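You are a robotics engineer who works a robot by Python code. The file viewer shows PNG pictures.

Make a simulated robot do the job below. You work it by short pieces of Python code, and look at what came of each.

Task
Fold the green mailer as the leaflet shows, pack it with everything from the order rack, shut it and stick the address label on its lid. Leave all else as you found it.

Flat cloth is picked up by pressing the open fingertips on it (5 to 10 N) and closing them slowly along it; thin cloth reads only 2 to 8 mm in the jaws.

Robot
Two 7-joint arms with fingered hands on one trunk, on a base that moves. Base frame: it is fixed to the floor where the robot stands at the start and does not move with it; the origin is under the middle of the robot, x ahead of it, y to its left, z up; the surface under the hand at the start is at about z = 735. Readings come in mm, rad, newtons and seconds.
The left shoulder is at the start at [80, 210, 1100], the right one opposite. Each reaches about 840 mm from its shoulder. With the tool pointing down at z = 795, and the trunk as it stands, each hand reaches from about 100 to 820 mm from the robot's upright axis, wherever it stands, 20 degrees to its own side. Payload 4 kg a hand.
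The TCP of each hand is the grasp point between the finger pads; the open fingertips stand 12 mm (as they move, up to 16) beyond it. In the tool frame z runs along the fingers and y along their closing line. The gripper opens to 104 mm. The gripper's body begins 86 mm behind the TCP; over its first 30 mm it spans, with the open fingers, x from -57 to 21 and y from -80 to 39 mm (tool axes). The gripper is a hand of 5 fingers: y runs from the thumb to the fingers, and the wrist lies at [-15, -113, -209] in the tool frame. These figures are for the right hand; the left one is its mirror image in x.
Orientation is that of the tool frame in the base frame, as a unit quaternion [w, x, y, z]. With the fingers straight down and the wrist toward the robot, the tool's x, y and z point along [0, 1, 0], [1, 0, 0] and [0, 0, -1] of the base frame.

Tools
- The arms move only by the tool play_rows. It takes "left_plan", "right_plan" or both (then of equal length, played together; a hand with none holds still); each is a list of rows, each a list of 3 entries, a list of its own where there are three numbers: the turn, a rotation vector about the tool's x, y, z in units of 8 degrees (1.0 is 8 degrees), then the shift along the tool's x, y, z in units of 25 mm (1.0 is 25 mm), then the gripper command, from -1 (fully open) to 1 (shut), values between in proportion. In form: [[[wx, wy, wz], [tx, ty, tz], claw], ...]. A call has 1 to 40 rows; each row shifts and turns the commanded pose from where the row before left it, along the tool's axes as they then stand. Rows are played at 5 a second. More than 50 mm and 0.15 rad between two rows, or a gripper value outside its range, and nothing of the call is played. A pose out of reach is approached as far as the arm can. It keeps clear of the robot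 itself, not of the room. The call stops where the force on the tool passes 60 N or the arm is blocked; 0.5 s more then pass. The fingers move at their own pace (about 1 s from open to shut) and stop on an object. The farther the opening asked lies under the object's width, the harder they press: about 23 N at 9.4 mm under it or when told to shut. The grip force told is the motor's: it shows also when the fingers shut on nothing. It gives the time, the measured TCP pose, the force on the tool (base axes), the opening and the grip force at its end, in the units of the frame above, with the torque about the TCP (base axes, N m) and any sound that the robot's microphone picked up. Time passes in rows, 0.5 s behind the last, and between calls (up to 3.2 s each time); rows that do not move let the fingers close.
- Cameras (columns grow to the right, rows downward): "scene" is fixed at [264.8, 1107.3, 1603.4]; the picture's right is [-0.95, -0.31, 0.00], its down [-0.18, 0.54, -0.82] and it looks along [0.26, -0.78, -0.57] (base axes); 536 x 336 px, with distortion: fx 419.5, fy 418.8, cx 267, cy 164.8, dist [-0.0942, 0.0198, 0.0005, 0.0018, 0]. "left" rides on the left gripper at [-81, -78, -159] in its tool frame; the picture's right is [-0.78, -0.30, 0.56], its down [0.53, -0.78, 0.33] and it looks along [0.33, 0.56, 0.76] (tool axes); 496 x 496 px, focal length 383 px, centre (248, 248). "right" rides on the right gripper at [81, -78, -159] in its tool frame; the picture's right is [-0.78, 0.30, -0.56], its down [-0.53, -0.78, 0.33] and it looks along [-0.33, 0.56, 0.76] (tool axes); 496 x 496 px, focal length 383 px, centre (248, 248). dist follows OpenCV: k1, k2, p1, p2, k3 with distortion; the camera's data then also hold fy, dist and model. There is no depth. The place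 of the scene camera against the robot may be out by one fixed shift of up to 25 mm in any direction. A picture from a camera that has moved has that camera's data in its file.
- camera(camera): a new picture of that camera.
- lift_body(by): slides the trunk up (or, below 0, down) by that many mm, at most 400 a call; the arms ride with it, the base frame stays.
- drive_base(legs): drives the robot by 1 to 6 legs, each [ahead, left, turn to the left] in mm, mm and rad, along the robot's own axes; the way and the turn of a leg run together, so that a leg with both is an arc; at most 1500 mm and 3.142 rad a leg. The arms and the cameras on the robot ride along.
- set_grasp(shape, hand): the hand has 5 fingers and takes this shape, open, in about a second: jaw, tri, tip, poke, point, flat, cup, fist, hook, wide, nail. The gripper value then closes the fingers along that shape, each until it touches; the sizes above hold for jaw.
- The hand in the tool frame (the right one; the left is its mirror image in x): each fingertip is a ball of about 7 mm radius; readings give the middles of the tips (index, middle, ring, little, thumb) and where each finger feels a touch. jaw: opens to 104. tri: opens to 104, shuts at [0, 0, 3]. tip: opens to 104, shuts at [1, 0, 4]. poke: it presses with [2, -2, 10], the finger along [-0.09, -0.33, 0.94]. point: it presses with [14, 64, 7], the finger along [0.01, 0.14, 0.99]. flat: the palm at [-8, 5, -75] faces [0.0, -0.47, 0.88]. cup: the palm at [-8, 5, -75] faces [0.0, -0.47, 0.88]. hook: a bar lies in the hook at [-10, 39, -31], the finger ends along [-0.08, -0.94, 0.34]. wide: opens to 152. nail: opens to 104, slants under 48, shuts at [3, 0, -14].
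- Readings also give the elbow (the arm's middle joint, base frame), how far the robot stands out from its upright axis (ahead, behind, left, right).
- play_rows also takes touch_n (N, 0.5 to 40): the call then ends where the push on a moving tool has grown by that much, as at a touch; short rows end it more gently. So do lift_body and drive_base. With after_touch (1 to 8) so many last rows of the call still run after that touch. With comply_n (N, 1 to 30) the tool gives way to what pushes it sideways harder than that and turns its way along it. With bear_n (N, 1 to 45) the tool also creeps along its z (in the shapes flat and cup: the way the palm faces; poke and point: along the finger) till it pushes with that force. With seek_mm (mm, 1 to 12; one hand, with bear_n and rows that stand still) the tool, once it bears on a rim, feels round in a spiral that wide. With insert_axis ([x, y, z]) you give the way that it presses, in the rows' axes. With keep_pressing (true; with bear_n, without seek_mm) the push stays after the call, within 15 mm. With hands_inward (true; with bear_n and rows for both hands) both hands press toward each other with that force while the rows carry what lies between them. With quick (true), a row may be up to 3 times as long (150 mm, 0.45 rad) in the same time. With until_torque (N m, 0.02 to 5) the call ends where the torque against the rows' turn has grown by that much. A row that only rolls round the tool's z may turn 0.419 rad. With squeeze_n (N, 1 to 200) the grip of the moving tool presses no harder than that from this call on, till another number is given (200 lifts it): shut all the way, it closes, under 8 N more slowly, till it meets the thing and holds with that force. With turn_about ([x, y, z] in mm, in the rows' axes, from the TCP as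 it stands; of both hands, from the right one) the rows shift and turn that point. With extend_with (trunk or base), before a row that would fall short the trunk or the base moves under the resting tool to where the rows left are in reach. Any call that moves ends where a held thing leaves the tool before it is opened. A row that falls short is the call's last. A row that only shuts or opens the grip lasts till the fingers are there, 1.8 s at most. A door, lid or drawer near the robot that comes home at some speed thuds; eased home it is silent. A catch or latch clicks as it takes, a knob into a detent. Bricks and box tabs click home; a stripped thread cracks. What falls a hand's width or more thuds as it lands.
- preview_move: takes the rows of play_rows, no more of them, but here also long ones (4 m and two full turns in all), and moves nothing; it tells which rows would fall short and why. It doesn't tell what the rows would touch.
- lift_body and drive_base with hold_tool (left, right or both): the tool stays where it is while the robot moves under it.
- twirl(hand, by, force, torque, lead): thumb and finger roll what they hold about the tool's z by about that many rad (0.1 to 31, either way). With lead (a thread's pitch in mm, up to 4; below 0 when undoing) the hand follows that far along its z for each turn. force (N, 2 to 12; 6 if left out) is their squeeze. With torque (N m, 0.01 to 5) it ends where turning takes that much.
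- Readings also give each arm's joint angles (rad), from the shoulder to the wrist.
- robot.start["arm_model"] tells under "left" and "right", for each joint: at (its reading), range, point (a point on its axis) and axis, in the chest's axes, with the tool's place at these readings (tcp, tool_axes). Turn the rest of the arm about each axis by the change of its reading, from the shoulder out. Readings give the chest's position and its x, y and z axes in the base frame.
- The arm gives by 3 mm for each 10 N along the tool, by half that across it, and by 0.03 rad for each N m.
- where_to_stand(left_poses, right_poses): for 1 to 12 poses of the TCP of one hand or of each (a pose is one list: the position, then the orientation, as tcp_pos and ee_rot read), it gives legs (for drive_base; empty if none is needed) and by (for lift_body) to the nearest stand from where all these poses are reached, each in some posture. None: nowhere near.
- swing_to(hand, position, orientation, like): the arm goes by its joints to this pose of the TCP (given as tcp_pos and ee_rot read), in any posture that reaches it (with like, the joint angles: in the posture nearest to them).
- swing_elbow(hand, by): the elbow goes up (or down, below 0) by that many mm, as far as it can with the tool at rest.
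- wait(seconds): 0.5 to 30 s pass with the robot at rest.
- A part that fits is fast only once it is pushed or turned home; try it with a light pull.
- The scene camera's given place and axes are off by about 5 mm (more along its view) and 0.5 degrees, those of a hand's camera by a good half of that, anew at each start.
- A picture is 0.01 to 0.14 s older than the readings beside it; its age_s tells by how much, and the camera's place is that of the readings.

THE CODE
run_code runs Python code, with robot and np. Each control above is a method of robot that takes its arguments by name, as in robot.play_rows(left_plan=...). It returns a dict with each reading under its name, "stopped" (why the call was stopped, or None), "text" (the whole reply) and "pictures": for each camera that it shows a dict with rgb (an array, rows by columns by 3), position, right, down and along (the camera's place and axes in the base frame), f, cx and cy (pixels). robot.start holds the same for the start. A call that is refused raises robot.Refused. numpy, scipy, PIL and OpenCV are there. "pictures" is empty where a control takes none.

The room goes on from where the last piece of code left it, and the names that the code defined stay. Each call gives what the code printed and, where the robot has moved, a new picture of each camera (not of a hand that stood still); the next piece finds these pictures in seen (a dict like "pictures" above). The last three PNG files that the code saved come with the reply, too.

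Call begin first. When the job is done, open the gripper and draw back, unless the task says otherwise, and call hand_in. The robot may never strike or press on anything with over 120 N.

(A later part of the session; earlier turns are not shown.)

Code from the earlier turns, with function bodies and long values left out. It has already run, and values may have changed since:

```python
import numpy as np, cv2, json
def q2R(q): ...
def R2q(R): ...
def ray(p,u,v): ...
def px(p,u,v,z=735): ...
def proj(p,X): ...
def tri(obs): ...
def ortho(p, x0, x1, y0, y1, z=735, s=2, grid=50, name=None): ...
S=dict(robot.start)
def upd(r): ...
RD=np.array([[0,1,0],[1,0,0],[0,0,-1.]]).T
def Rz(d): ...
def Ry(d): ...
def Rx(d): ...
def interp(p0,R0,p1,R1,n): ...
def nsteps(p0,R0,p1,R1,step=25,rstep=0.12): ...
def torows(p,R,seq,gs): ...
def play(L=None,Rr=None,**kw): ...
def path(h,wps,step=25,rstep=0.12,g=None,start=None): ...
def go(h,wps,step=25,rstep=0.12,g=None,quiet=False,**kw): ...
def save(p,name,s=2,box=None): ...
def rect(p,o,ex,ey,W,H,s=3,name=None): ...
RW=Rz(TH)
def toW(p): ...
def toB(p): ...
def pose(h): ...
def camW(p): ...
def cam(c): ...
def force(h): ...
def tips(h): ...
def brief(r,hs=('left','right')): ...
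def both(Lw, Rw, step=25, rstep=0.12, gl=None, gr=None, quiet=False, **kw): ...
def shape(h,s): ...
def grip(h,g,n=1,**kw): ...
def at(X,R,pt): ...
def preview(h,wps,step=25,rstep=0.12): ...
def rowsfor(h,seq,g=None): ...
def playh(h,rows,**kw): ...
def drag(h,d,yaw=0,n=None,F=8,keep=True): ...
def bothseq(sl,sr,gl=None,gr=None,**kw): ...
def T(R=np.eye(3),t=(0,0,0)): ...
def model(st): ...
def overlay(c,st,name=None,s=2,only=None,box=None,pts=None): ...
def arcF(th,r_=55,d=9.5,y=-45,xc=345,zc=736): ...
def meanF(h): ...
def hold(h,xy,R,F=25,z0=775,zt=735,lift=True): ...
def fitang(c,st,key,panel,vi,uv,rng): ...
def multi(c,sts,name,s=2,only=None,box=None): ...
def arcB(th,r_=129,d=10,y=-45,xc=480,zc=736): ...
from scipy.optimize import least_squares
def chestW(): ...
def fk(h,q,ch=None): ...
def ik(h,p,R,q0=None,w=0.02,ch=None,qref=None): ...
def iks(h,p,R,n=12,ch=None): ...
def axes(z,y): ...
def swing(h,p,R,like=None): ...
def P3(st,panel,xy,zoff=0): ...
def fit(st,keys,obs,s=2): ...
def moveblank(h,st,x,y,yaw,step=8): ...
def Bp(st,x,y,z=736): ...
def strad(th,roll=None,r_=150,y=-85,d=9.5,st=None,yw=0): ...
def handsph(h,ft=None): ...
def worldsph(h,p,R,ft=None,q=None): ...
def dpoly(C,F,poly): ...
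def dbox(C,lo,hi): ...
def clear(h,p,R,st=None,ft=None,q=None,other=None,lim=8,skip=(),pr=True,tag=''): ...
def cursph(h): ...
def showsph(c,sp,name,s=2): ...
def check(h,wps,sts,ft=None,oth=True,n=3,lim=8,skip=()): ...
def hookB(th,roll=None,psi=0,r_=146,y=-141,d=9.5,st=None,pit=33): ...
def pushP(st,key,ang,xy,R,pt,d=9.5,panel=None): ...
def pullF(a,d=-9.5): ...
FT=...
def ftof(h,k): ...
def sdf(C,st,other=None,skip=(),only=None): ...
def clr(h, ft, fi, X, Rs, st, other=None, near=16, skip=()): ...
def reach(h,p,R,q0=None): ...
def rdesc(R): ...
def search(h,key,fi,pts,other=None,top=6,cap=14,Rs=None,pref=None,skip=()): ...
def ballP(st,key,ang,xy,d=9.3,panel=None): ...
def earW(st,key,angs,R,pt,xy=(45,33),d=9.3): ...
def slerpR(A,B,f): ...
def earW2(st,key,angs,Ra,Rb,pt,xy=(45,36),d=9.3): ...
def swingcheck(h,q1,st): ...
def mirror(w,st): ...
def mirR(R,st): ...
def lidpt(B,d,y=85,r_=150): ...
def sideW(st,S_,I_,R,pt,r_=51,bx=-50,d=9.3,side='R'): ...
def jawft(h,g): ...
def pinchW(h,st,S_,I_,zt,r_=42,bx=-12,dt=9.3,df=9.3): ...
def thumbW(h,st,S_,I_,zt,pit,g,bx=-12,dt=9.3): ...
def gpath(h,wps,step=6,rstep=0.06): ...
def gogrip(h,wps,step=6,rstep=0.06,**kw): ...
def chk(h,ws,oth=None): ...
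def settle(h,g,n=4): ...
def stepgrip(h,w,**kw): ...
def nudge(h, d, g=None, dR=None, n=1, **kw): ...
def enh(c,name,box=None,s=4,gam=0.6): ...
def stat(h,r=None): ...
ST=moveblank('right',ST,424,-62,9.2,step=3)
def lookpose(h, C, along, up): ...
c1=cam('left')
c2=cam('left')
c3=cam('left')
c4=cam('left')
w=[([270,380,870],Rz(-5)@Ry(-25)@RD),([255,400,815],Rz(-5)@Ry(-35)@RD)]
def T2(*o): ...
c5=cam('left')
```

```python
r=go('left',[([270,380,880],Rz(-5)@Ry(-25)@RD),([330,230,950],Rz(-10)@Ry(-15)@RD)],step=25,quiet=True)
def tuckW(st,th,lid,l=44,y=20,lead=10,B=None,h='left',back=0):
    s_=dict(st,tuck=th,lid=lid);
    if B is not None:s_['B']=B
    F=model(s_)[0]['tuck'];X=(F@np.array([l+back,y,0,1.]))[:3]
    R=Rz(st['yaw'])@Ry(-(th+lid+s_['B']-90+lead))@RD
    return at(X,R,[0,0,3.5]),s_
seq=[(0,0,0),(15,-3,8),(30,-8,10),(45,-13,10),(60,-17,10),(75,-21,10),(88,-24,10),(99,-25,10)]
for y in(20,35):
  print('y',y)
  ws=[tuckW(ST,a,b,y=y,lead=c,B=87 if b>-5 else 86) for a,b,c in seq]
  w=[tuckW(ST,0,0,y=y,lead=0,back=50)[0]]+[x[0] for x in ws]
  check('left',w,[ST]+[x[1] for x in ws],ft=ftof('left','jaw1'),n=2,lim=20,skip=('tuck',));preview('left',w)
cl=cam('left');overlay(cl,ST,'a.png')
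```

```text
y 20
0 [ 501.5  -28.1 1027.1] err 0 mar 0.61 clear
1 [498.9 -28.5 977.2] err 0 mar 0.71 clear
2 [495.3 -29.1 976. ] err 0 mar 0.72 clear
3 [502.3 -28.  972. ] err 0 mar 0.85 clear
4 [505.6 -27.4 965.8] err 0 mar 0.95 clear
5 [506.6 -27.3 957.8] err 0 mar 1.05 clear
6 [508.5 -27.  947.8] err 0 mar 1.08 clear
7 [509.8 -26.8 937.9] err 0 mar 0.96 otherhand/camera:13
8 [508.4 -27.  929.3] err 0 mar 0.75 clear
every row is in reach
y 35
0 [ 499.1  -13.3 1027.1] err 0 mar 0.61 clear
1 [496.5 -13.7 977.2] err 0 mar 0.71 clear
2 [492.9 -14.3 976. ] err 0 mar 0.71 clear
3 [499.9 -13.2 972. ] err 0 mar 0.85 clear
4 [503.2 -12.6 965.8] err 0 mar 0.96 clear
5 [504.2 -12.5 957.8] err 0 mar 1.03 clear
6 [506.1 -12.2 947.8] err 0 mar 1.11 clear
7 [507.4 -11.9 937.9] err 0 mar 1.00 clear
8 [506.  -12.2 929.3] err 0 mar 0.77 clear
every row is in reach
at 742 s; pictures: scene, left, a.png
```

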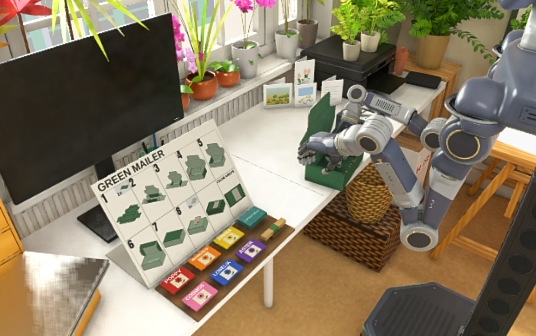

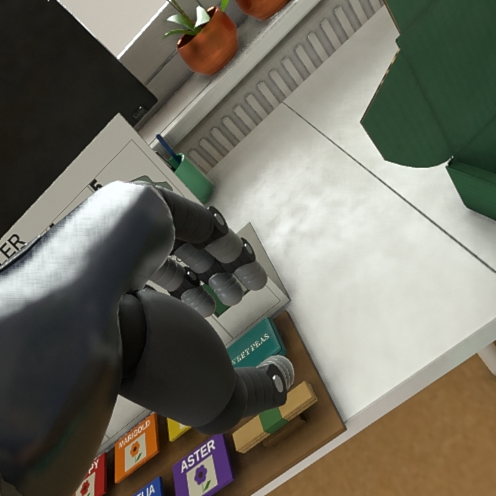

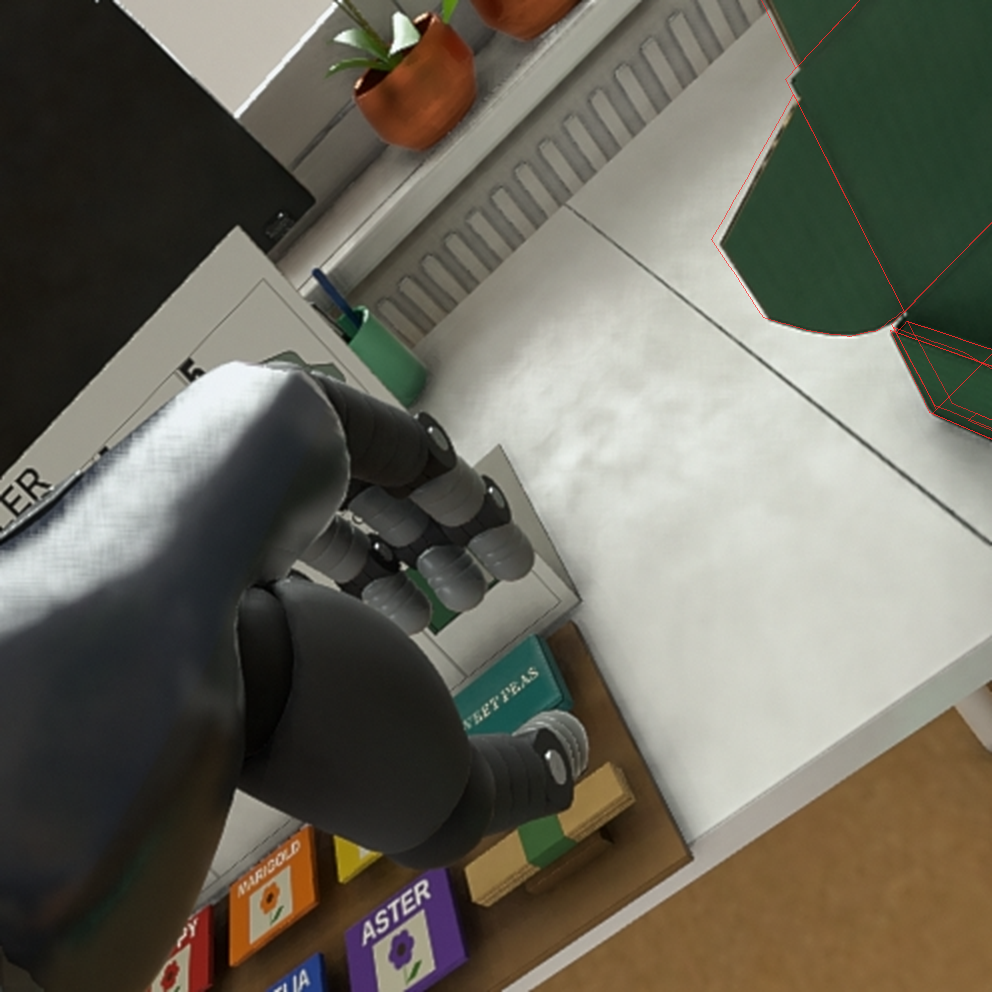

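```python
shape('left','tri');upd(robot.wait(seconds=1));print(S['left_fingertips'])
for g in(1,0.3,-0.25):
    grip('left',g,2);upd(robot.wait(seconds=.6));print(g,S['left_fingertips'],S['left_width']);FT['tri%g'%g]=(np.array(S['left_fingertips'])*[-1,1,1]).tolist()
grip('left',0.3,2)
seq=[(0,0,0),(15,-1,8),(30,-3,10),(45,-6,10),(60,-9,10),(75,-12,10),(88,-14,10),(99,-15,10)]
ws=[tuckW(ST,a,b,y=35,lead=c,B=87 if b>-5 else 86) for a,b,c in seq]
w0=tuckW(ST,0,0,y=35,lead=0,back=50)[0]
w=[([400,90,1040],Rz(0)@Ry(-10)@RD),w0]+[x[0] for x in ws]
check('left',w,[ST,ST]+[x[1] for x in ws],ft=ftof('left','tri1'),n=2,lim=20,skip=('tuck',));preview('left',w)
r=go('left',w[:2],step=20)
cl=cam('left');overlay(cl,ST,'a.png')
```

```text
[[-9.4, 57.1, 4.3], [9.2, 58.9, 3.3], [24.7, -7.4, -55.4], [35.9, -8.3, -62.1], [0.3, -60.1, 1.6]]
1 [[-9.4, 40.1, 3.8], [8.4, 3.9, 3.8], [24.7, -7.4, -55.4], [35.9, -8.3, -62.1], [-0.6, -5.1, 2.9]] 12.3
0.3 [[-9.4, 25.2, 3.4], [8.4, 25.1, 4.2], [24.7, -7.4, -55.4], [35.9, -8.3, -62.1], [-0.2, -26.1, 2.7]] 32.1
-0.25 [[-8.1, 38.3, 3.9], [9.7, 38.8, 4.3], [24.7, -7.4, -55.4], [35.9, -8.3, -62.1], [-0.3, -40.7, 3.2]] 65.4
0 [ 400.   90. 1040.] err 0 mar 0.57 clear
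1 [ 499.1  -13.3 1027.1] err 0 mar 0.64 clear
2 [496.5 -13.7 977.2] err 0 mar 0.72 clear
3 [486.9 -15.3 976.1] err 0 mar 0.71 clear
4 [481.1 -16.2 972.3] err 0 mar 0.87 clear
5 [483.3 -15.9 966.4] err 0 mar 0.94 clear
6 [482.5 -16.  958.4] err 0 mar 1.02 clear
7 [483.2 -15.9 948.8] err 0 mar 1.01 clear
8 [483.7 -15.8 939.2] err 0 mar 0.79 clear
9 [483.7 -15.8 930.5] err 0 mar 0.58 clear
every row is in reach
t=763.4 stopped=None
 left: p=[ 498.7  -11.8 1024.4] z=[-0.05, -0.01, -1.0] y=[0.99, 0.16, -0.05] F=[0.5 0.2 0.5] w=35.3 ff=0.1 elbow=[ 217.6   76.7 1013.2] j=[-0.51, 1.12, 0.03, 1.24, -0.39, -1.84, 0.45]
  >> right_still pressing with: 22
  >> right_touch: [[8.9, 28.8, 10.7], -, -, -, [2.9, -29.7, 10.8]]
at 763 s; pictures: scene, left, a.png
```

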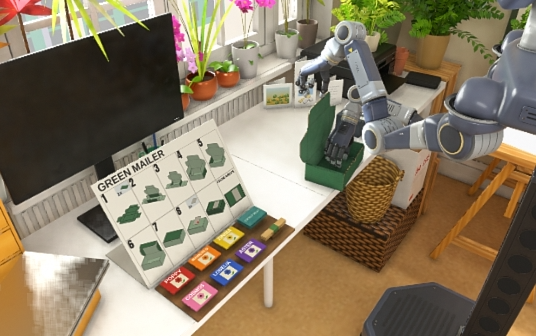

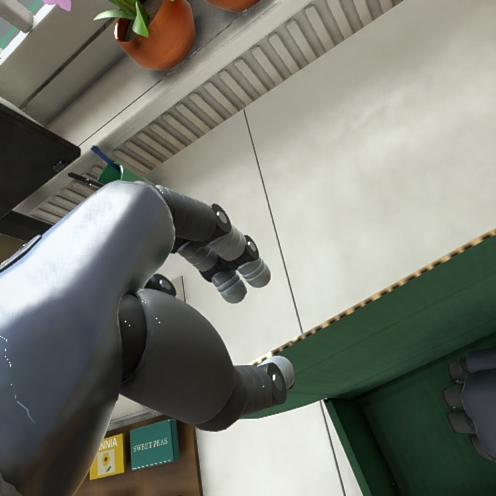

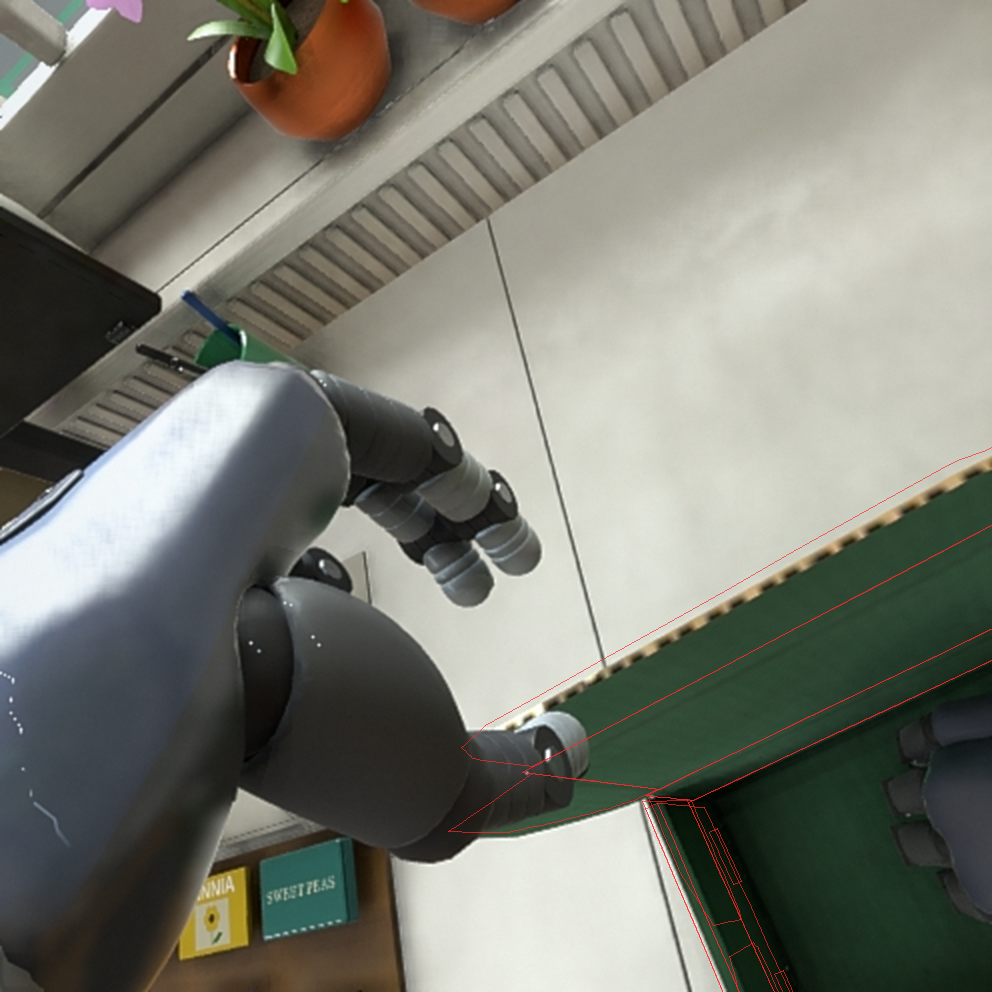

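```python
FT['tri1']=[[9,7,3.8],[-8.4,7,3.8],[-24.7,-7.4,-55.4],[-35.9,-8.3,-62.1],[0,-8,2.9]]
w1=tuckW(ST,0,0.8,y=35,lead=0,l=43)[0]
r=go('left',[w1],step=8,quiet=True)
r=grip('left',1,3,squeeze_n=200);r=grip('left',1,3);stat('left',r);print(S['left_fingertips'],S.get('left_touch'))
cl=cam('left');overlay(cl,dict(ST,lid=.8),'a.png')
```

```text
left p [494.5 -13.2 976.6] w 0.0 ff 23.3 F [ 0.3 -1.6 -0.6] []
[[-7.5, 6.0, 3.4], [9.9, 5.8, 3.7], [25.4, -6.3, -65.5], [36.4, -7.4, -70.1], [0.7, -5.8, 2.7]] [[-7.7, 1.9, 4.1], [10.4, 1.9, 3.8], None, None, [0.5, -0.6, 2.8]]
at 768 s; pictures: scene, left, a.png
```

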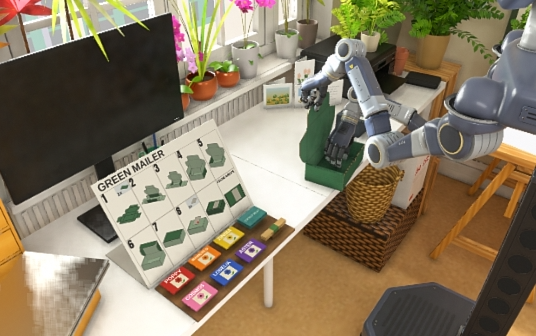

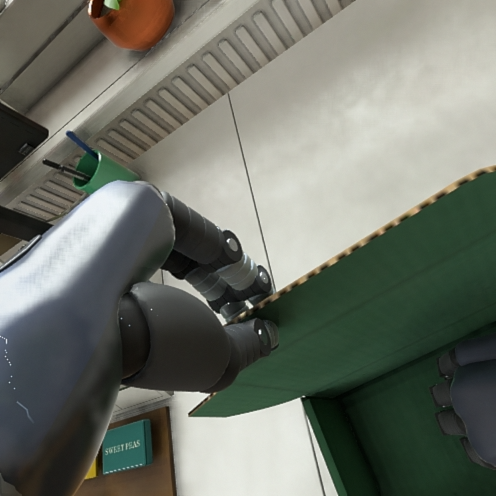

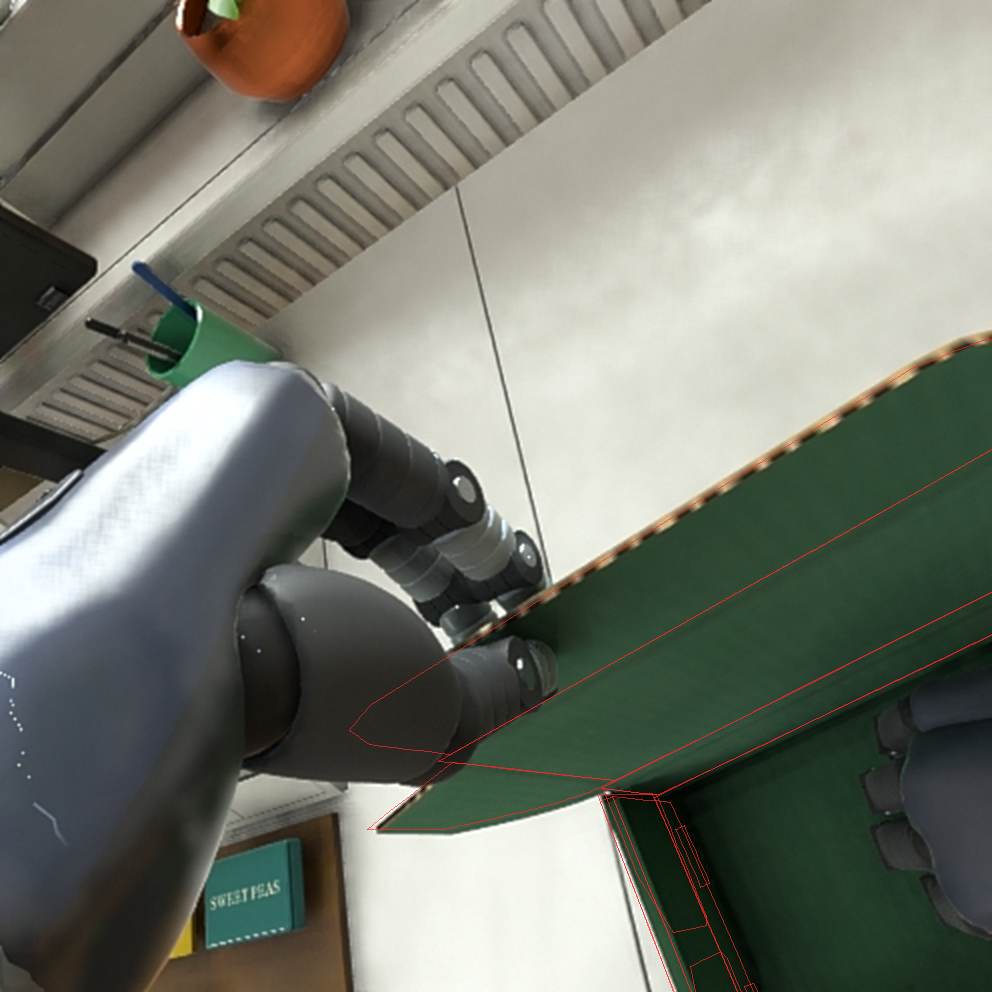

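```python
ws=[tuckW(ST,a,b,y=35,l=43,lead=c,B=87 if b>-5 else 86) for a,b,c in seq]
for k in(1,2,3):
    r=go('left',[ws[k][0]],step=5,rstep=0.05,quiet=True);stat('left',r);print(S['left_touch'],np.round(RW.T@np.array(S['left_torque']),2))
cl=cam('left');overlay(cl,ws[3][1],'a.png');cs=cam('scene');save(cs,'b.png',5,box=(270,50,430,200))
```

```text
left p [487.1 -14.8 975.7] w 0.0 ff 22.9 F [ 0.   1.1 -0.2] []
[[-7.4, 3.6, 2.2], [10.1, 3.4, 2.6], None, None, [1.6, -1.6, 4.5]] [ 0.   0.1 -0.1]
left p [480.9 -16.6 976.2] w 0.0 ff 23.0 F [-2.1  2.7  5.6] []
[[-7.2, 3.3, 2.2], [9.3, 2.4, 3.4], None, None, [0.0, -0.9, 4.4]] [ 0.   0.1 -0. ]
left p [482.  -15.4 970.6] w 0.0 ff 23.4 F [-1.   1.9 13.2] []
[[-7.7, 5.7, 1.0], [8.7, 5.0, 2.5], None, None, [0.7, 1.6, 4.2]] [ 0.  0. -0.]
at 773 s; pictures: scene, left, a.png, b.png
```

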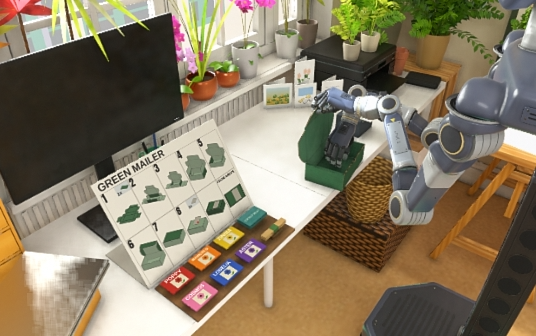

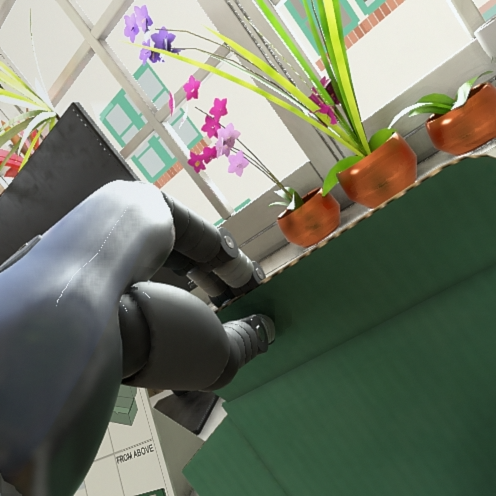

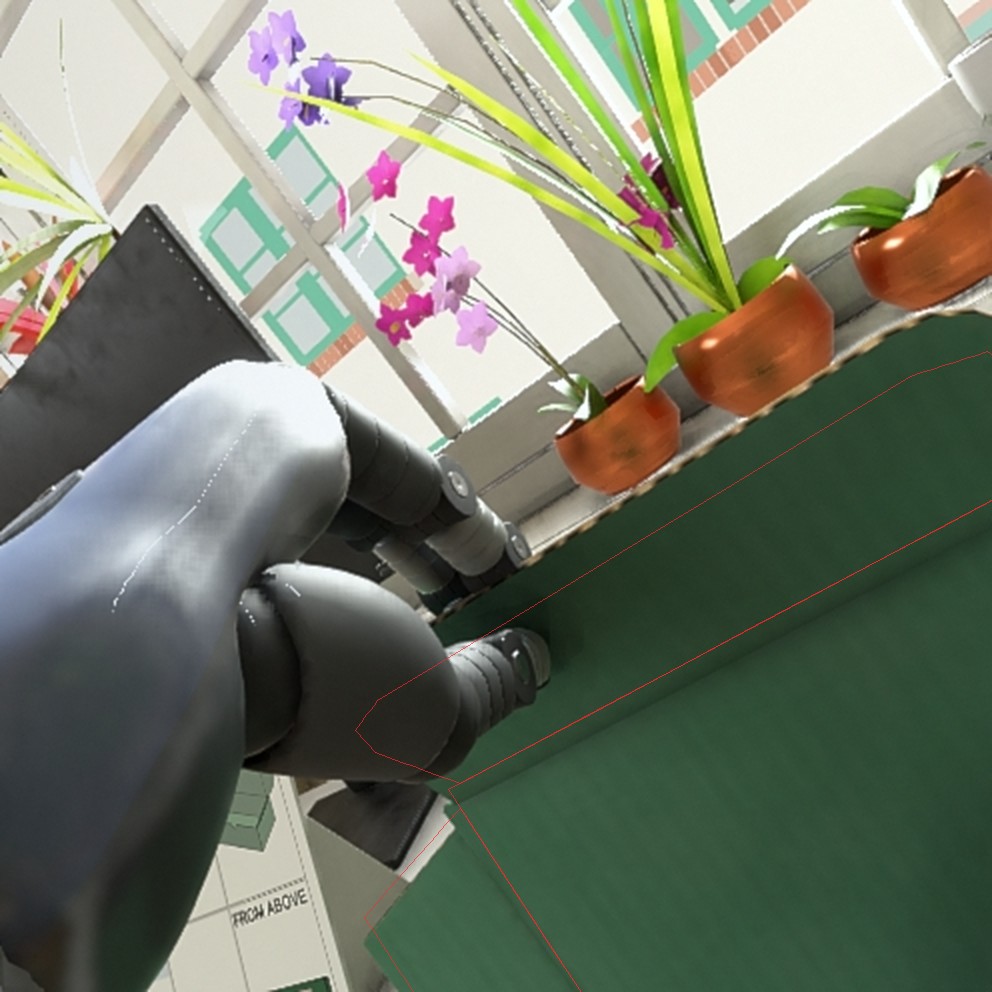

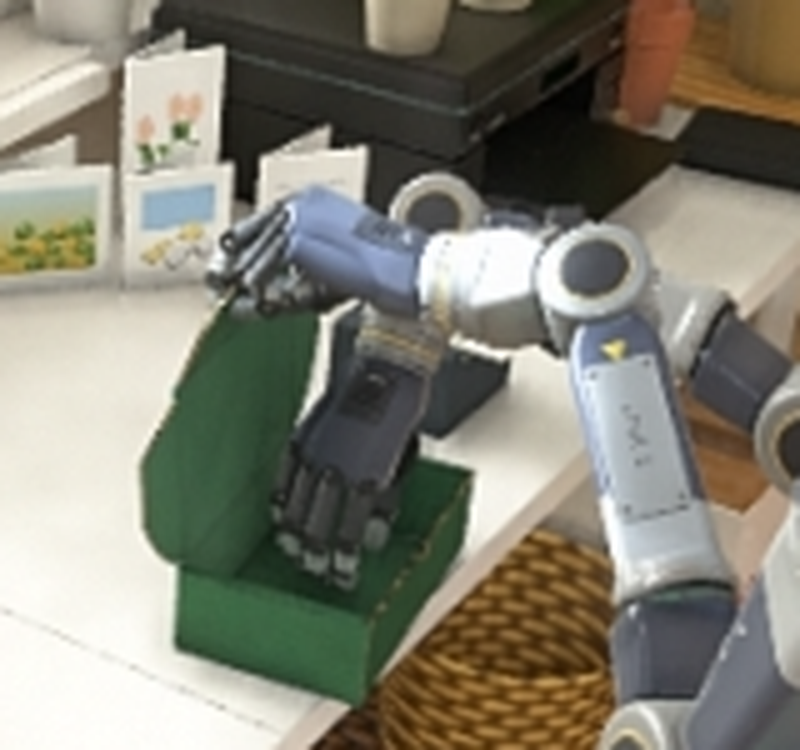

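```python
def fitl(st,keys,lines,pts=(),s=2):
    # lines: (cam,panel,xyA,xyB,[uv,...]); pts as in fit
    def f(v):
        t=dict(st,**dict(zip(keys,v)));F=model(t)[0];o=[]
        for c,pn,A,B,uvs in lines:
            a,b=[(proj(c,(F[pn]@np.array([q[0],q[1],0,1.]))[:3])[0]+.5)*s for q in(A,B)];n=np.array([b[1]-a[1],a[0]-b[0]]);n/=np.linalg.norm(n)
            o+=[(np.array(uv)-a)@n for uv in uvs]
        for c,pn,xy,uv in pts:o+=list((proj(c,(F[pn]@np.array([xy[0],xy[1],0,1.]))[:3])[0]+.5)*s-np.array(uv))
        return np.array(o)
    r=least_squares(f,[st.get(k,0.) for k in keys]);t=dict(st,**{k:round(float(v),1) for k,v in zip(keys,r.x)})
    print({k:t[k] for k in keys},'res',np.round(r.fun/s,1).tolist());return t
s_=fitl(ws[3][1],['lid','tuck'],[(cl,'tuck',(58,-72),(58,72),[(530,560),(750,418),(890,333)]),(cl,'tuck',(0,-92),(0,92),[(500,785),(900,567)])],[(cl,'DL',(56,-104),(366,941))])
p,R=pose('left');F=model(s_)[0]['tuck'];print(np.linalg.inv(F)@np.r_[p+R@[0,3,3],1],rdesc(R),force('right'))
```

```text
{'lid': -0.8, 'tuck': 23.2} res [0.0, -0.9, 0.8, 3.3, -0.5, -6.7, -1.7]
[43.3 35.7 -0.6  1. ] z=[0.71, 0.11, -0.7] y=[0.69, 0.12, 0.72] [ 0.2 -0.2 20.4]
at 773 s; pictures: none, as the robot has not moved
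```

```python
for a,b,c in((55,-8,6),(65,-10,6)):
    w_,s_=tuckW(ST,a,b,y=35,l=43,lead=c,B=87)
    r=go('left',[w_],step=2.5,rstep=0.04,quiet=True);stat('left',r);print(S['left_touch'],np.round(RW.T@np.array(S['left_torque']),2))
cl=cam('left');overlay(cl,s_,'a.png');cs=cam('scene');save(cs,'b.png',5,box=(270,50,430,200))
```

```text
left p [481.  -15.1 956.9] w 0.0 ff 22.7 F [-1.5  3.1  9.2] []
[[-8.8, 2.8, 3.7], [8.6, 2.9, 4.0], None, None, [-0.4, 0.0, 2.1]] [ 0.1 -0.1 -0.1]
left p [478.7 -17.4 953.5] w 0.0 ff 23.1 F [-1.7  4.1  6.5] []
[[-9.0, 3.2, 3.0], [9.3, 2.6, 4.1], None, None, [0.1, 0.5, 3.1]] [0. 0. 0.]
at 776 s; pictures: scene, left, a.png, b.png
```

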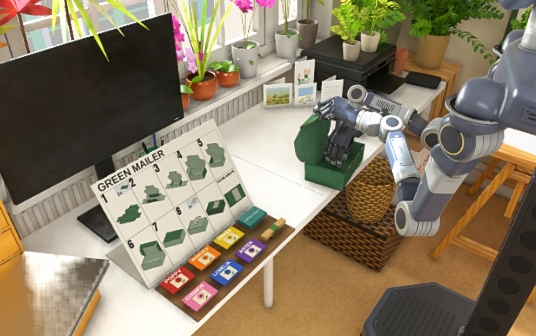

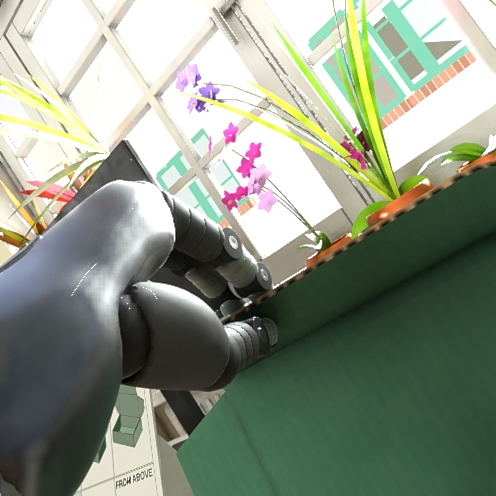

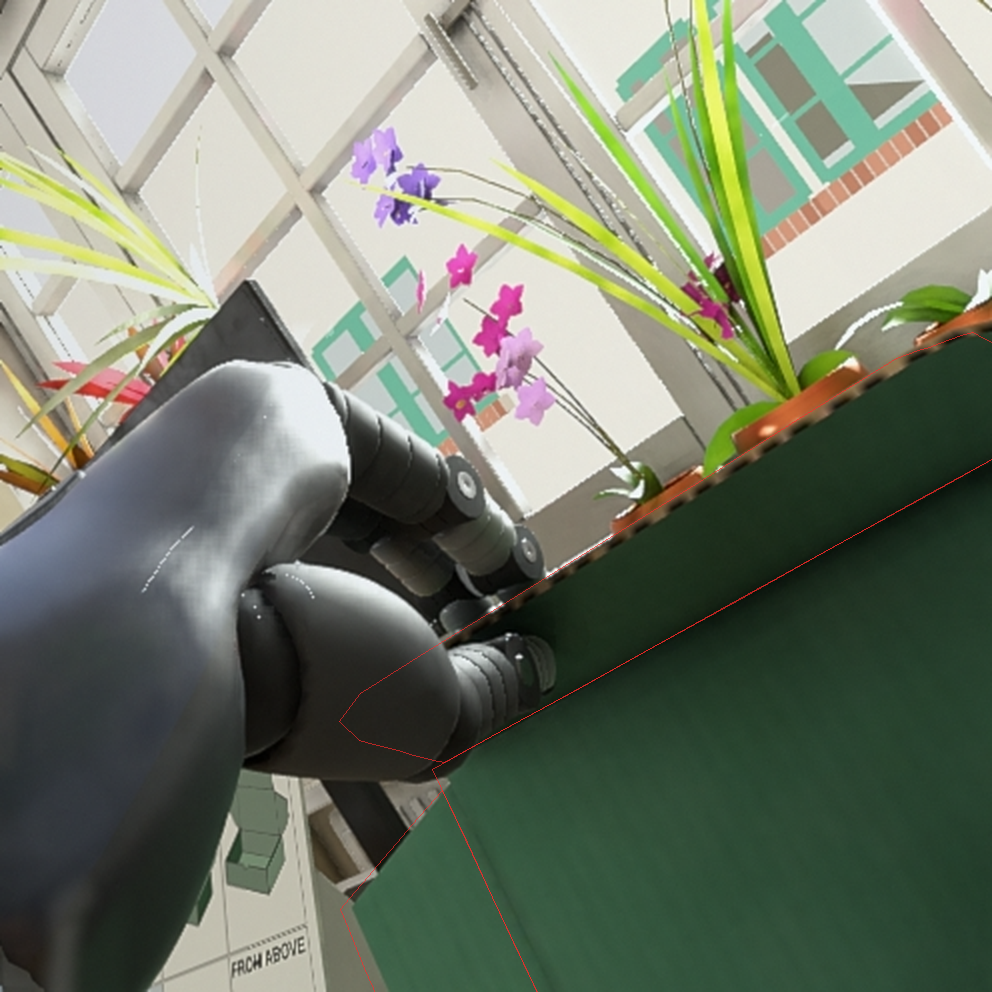

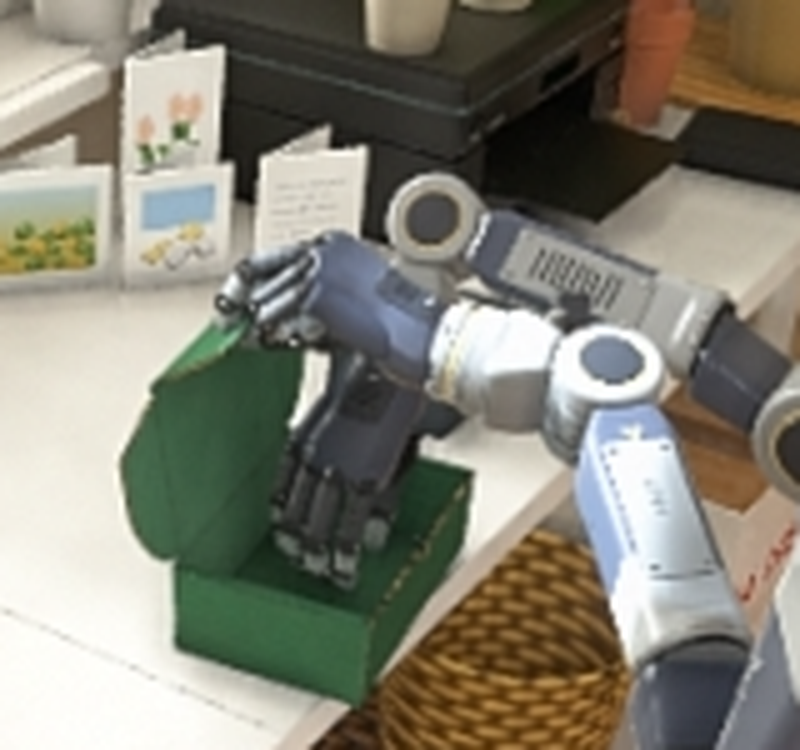

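```python
for a,b,c in((78,-12,5),(90,-14,4),(99,-15,3)):
    w_,s_=tuckW(ST,a,b,y=35,l=43,lead=c,B=87)
    r=go('left',[w_],step=3,rstep=0.05,quiet=True);stat('left',r);print(S['left_touch'],np.round(RW.T@np.array(S['left_torque']),2))
cl=cam('left');overlay(cl,s_,'a.png');cs=cam('scene');save(cs,'b.png',5,box=(270,50,430,200))
p,R=pose('left');X=Rz(-ST['yaw'])@(p+R@[0,0,3.5]-[ST['x'],ST['y'],0]);hx,hz=67+65*np.cos(np.radians(87)),736+65
rho=np.hypot(X[0]-hx,X[2]-hz);print(X,'theta',np.degrees(np.arccos((rho**2-129**2-43**2)/(2*129*43))))
```

```text
left p [480.2 -16.1 945.3] w 0.0 ff 23.3 F [-0.8  3.3  5.5] []
[[-9.0, 2.2, 3.7], [9.3, 3.3, 3.8], None, None, [-0.4, 0.2, 2.8]] [ 0. -0. -0.]
left p [480.1 -15.4 936.7] w 0.0 ff 23.0 F [-1.6  3.7  5.1] []
[[-9.3, 3.2, 3.6], [8.5, 3.5, 3.7], None, None, [0.4, 0.2, 2.9]] [ 0. -0. -0.]
left p [481.7 -15.4 930.7] w 0.0 ff 23.4 F [-2.   4.2  4.6] []
[[-8.2, 3.4, 4.3], [8.6, 2.6, 4.7], None, None, [0.5, 0.7, 3.0]] [ 0.  -0.1 -0. ]
[ 68.2  35.7 930.3] theta 99.10038135192313
at 779 s; pictures: scene, left, a.png, b.png
```

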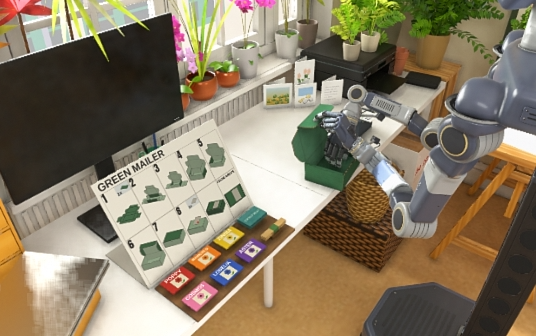

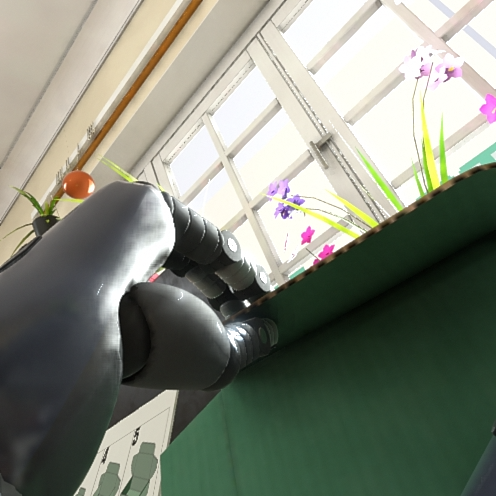

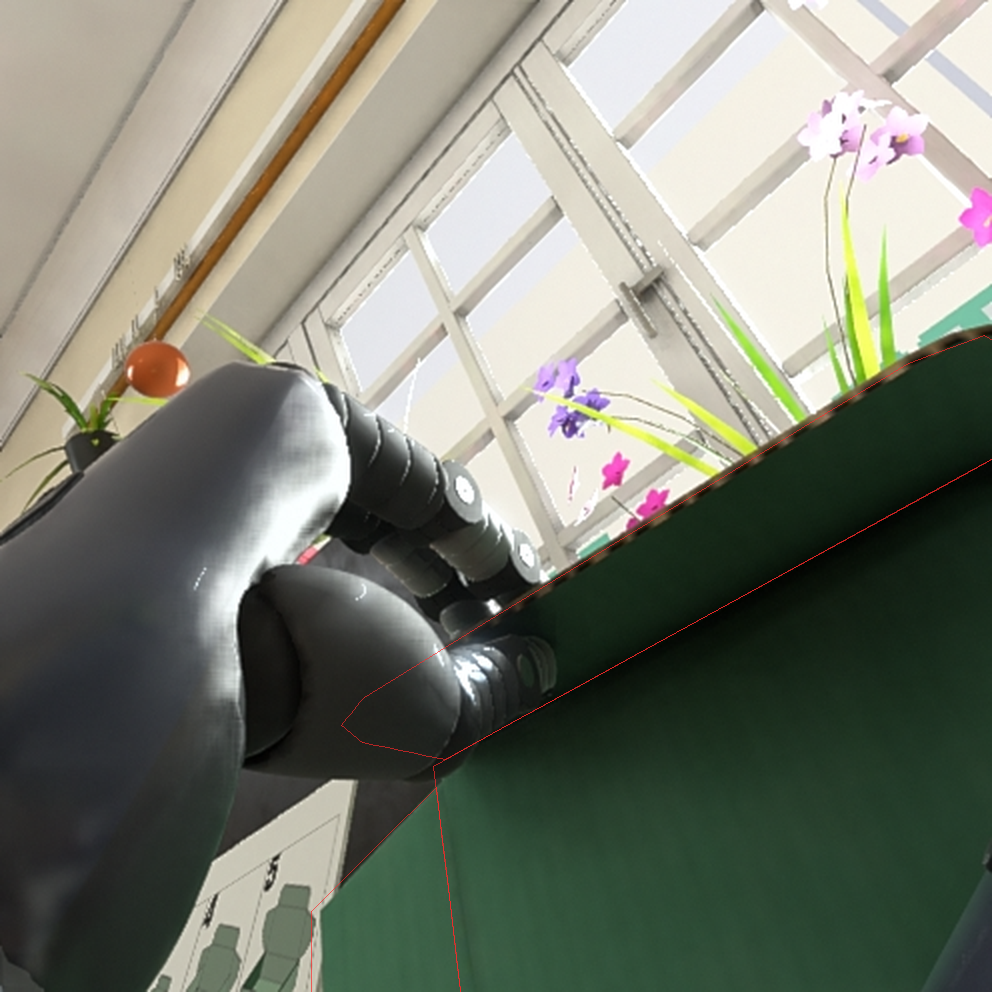

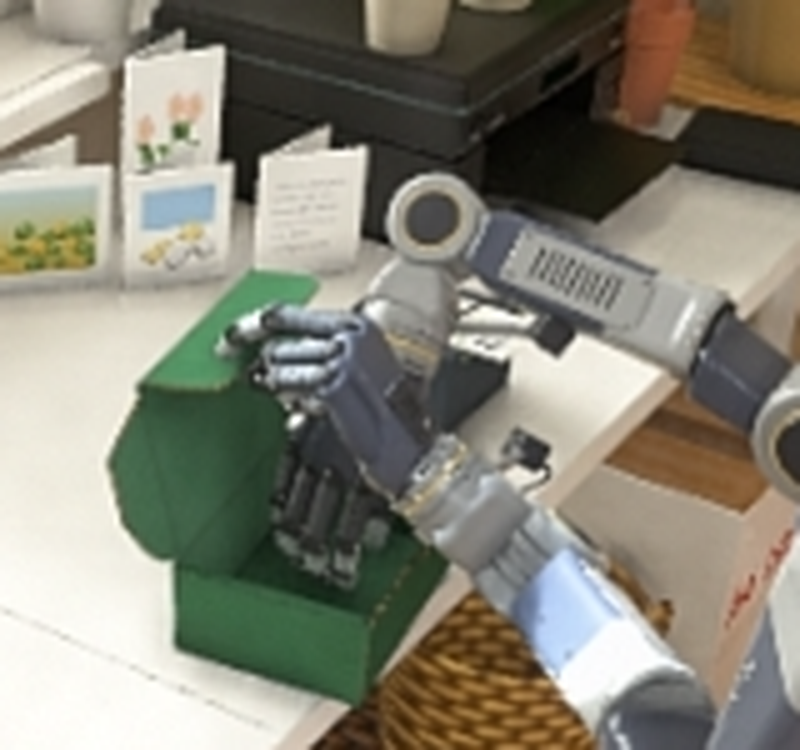

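```python
for a,b,c in((88,-13,2),(76,-10,0)):
    w_,s_=tuckW(ST,a,b,y=35,l=43,lead=c,B=87)
    r=go('left',[w_],step=3,rstep=0.05,quiet=True);stat('left',r)
r=grip('left',-0.3,3)
w_=tuckW(ST,72,-8,y=35,l=43,lead=0,B=87,back=55)[0]
r=go('left',[w_,([370,110,960],Rz(-35)@Ry(-35)@RD)],step=12,quiet=True)
cl=cam('left');s_=dict(ST,lid=-6,tuck=70);overlay(cl,s_,'a.png');cs=cam('scene');save(cs,'b.png',5,box=(270,50,430,200))
```

```text
left p [480.3 -17.  939.1] w 0.0 ff 22.8 F [-1.5  4.2  2.8] []
left p [476.6 -17.1 946.6] w 0.0 ff 22.9 F [-1.3  4.   3.3] []
at 789 s; pictures: scene, left, a.png, b.png
```

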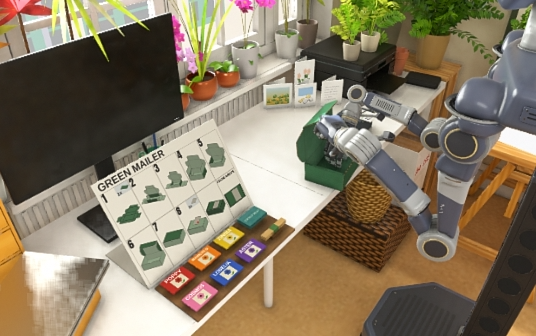

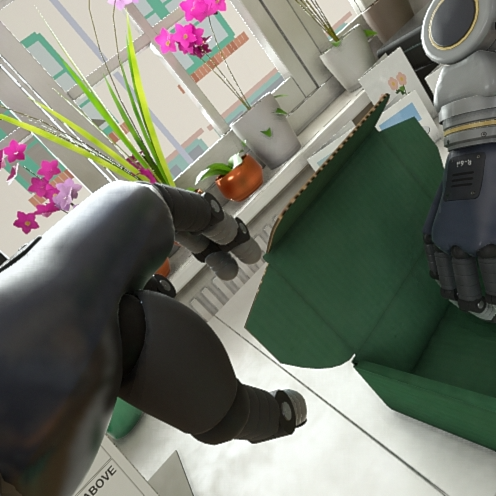

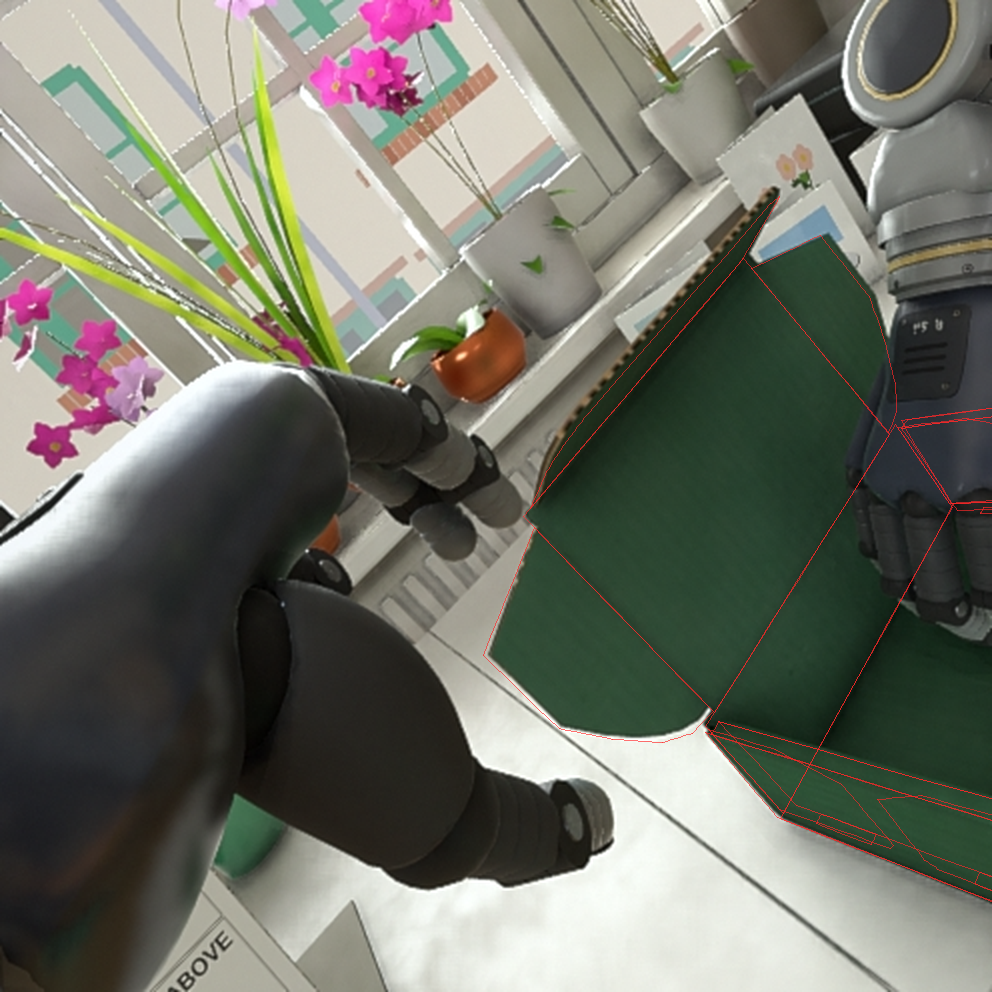

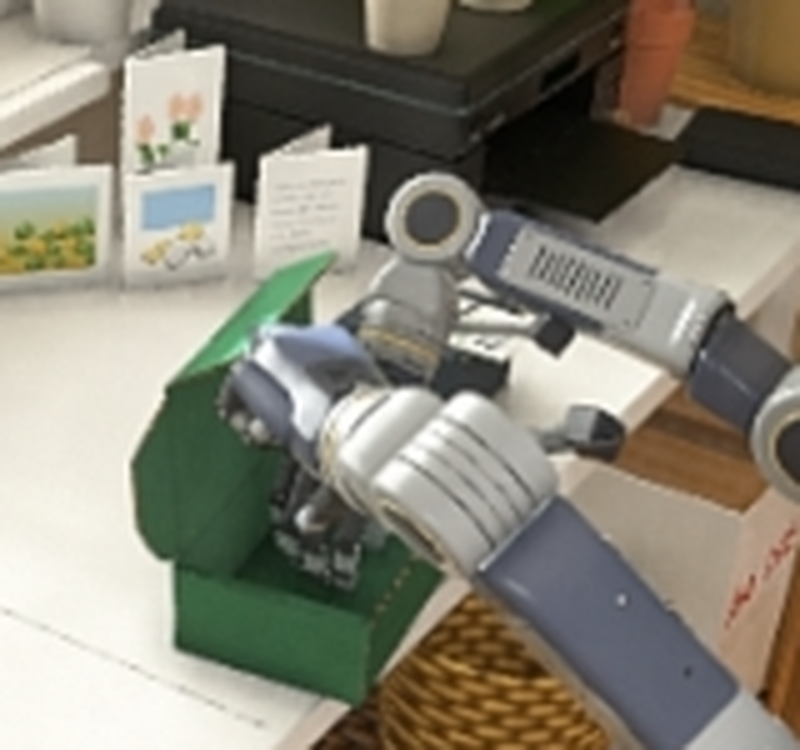

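```python
ST.update(lid=-6,tuck=66,DL=0,DR=0)
shape('left','poke');upd(robot.wait(seconds=1.5));print(S['left_fingertips'])
def dustP(st,side,a,lid,l=42,s=55,d=8.5):
    s_=dict(st,lid=lid,**{'D'+side:a});return (model(s_)[0]['D'+side]@np.array([l,-s if side=='L' else s,-d,1.]))[:3],s_
ptL=ftof('left','poke')[0];oth=cursph('right')
for yaw,pit,roll in((-90,45,0),(-100,50,0),(-105,60,0),(-80,50,0),(-60,45,0),(-45,45,40)):
    R_=Rz(ST['yaw']+yaw)@Ry(-pit)@RD@Rz(roll);print(yaw,pit,roll,rdesc(R_))
    for a,lid,d in((0,-6,25),(0,-6,9.3),(30,4,9.3),(60,2,9.3),(90,-2,9.3),(120,-6,9.3)):
        X,s_=dustP(ST,'L',a,lid,d=d);p_,_=at(X,R_,ptL);k=reach('left',p_,R_)
        clear('left',p_,R_,s_,ftof('left','poke'),k[0] if k else None,oth,lim=10,tag=f'   {a} '+('mar %.2f'%k[4] if k else 'NO'))
```

```text
[[-2.6, -0.3, 2.0], [9.4, -4.2, -47.0], [25.1, -6.8, -55.2], [37.0, -7.8, -62.6], [-6.6, -2.6, -40.5]]
-90 45 0 z=[0.11, -0.7, -0.71] y=[0.11, -0.7, 0.71]
   0 mar 0.50 DL/index1:5 DL/index2:6
   0 mar 0.52 DL/index2:-9 DL/index1:-9 DL/index3:-4
   30 mar 0.57 DL/index3:0 DL/index2:2 DL/index1:5
   60 mar 0.61 DL/index3:0 DL/index2:4 DL/middle1:8
   90 mar 0.65 DL/index3:0 DL/middle1:2 DL/middle2:2
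   120 mar 0.67 lid/little1:3 lid/little2:3 lid/ring2:9 DL/ring2:-2 DL/ring1:-2 DL/middle2:-1
-100 50 0 z=[-0.01, -0.77, -0.64] y=[-0.01, -0.64, 0.77]
   0 NO clear
   0 mar 0.13 DL/index2:-4 DL/index1:-4 DL/index3:-2
   30 mar 0.34 DL/index3:0 DL/index2:3 DL/index1:10
   60 mar 0.40 DL/index3:0 DL/index2:6 DL/middle2:9
   90 mar 0.44 DL/index3:0 DL/middle1:4 DL/middle2:4
   120 mar 0.46 lid/little1:-3 lid/little2:-3 lid/ring2:6 DL/ring2:-4 DL/ring1:-4 DL/little1:-3
-105 60 0 z=[-0.09, -0.86, -0.5] y=[-0.05, -0.5, 0.87]
   0 NO leaflet/wrist:-6
   0 NO leaflet/wrist:9 DL/index2:-1 DL/index3:-1 DL/index1:3
   30 NO DL/index3:0 DL/index2:6
   60 mar 0.16 DL/index3:0 DL/index2:8
   90 mar 0.21 DL/index3:0 DL/index2:9 DL/middle1:9
   120 mar 0.23 lid/little1:-1 lid/little2:-1 lid/ring2:3 DL/ring2:-3 DL/ring1:-3 DL/little1:-1
-80 50 0 z=[0.25, -0.72, -0.64] y=[0.21, -0.61, 0.77]
   0 mar 0.62 DL/index1:4 DL/index2:4
   0 mar 0.64 DL/index2:-9 DL/index1:-6 DL/index3:-5
   30 mar 0.67 DL/index3:0 DL/index2:1 DL/index1:4
   60 mar 0.71 DL/index3:0 DL/index2:4
   90 mar 0.74 DL/index3:0 DL/index2:6 DL/middle2:8
   120 mar 0.78 DL/index3:0 DL/middle2:4 DL/middle1:4
-60 45 0 z=[0.45, -0.55, -0.71] y=[0.45, -0.55, 0.71]
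   0 mar 0.99 DL/index1:-5 DL/index2:-1 DL/thumb2:4
   0 mar 0.99 DL/index2:-9 DL/index3:-7 DL/index1:-5
   30 mar 0.99 DL/index2:-3 DL/index1:-3 DL/index3:-1
   60 mar 1.00 DL/index3:0 DL/index2:1 DL/index1:4
   90 mar 1.00 DL/index3:0 DL/index2:4 DL/middle1:8
   120 mar 1.02 DL/index3:0 DL/middle2:6 DL/middle1:6
-45 45 40 z=[0.57, -0.41, -0.71] y=[0.06, -0.84, 0.54]
   0 mar 0.93 DL/index2:-9 DL/index1:-9 DL/middle1:-8
   0 mar 0.93 DL/index2:-9 DL/index3:-8 DL/middle2:-7
   30 mar 0.91 DL/middle1:-11 DL/index2:-9 DL/middle2:-8
   60 mar 0.92 DL/middle1:-8 DL/middle2:-8 DL/index2:-6
   90 mar 0.97 DL/middle2:-5 DL/middle1:-5 DL/index3:0
   120 mar 1.02 DL/index3:0 DL/middle1:2 DL/middle2:2
at 792 s; pictures: scene, left
```

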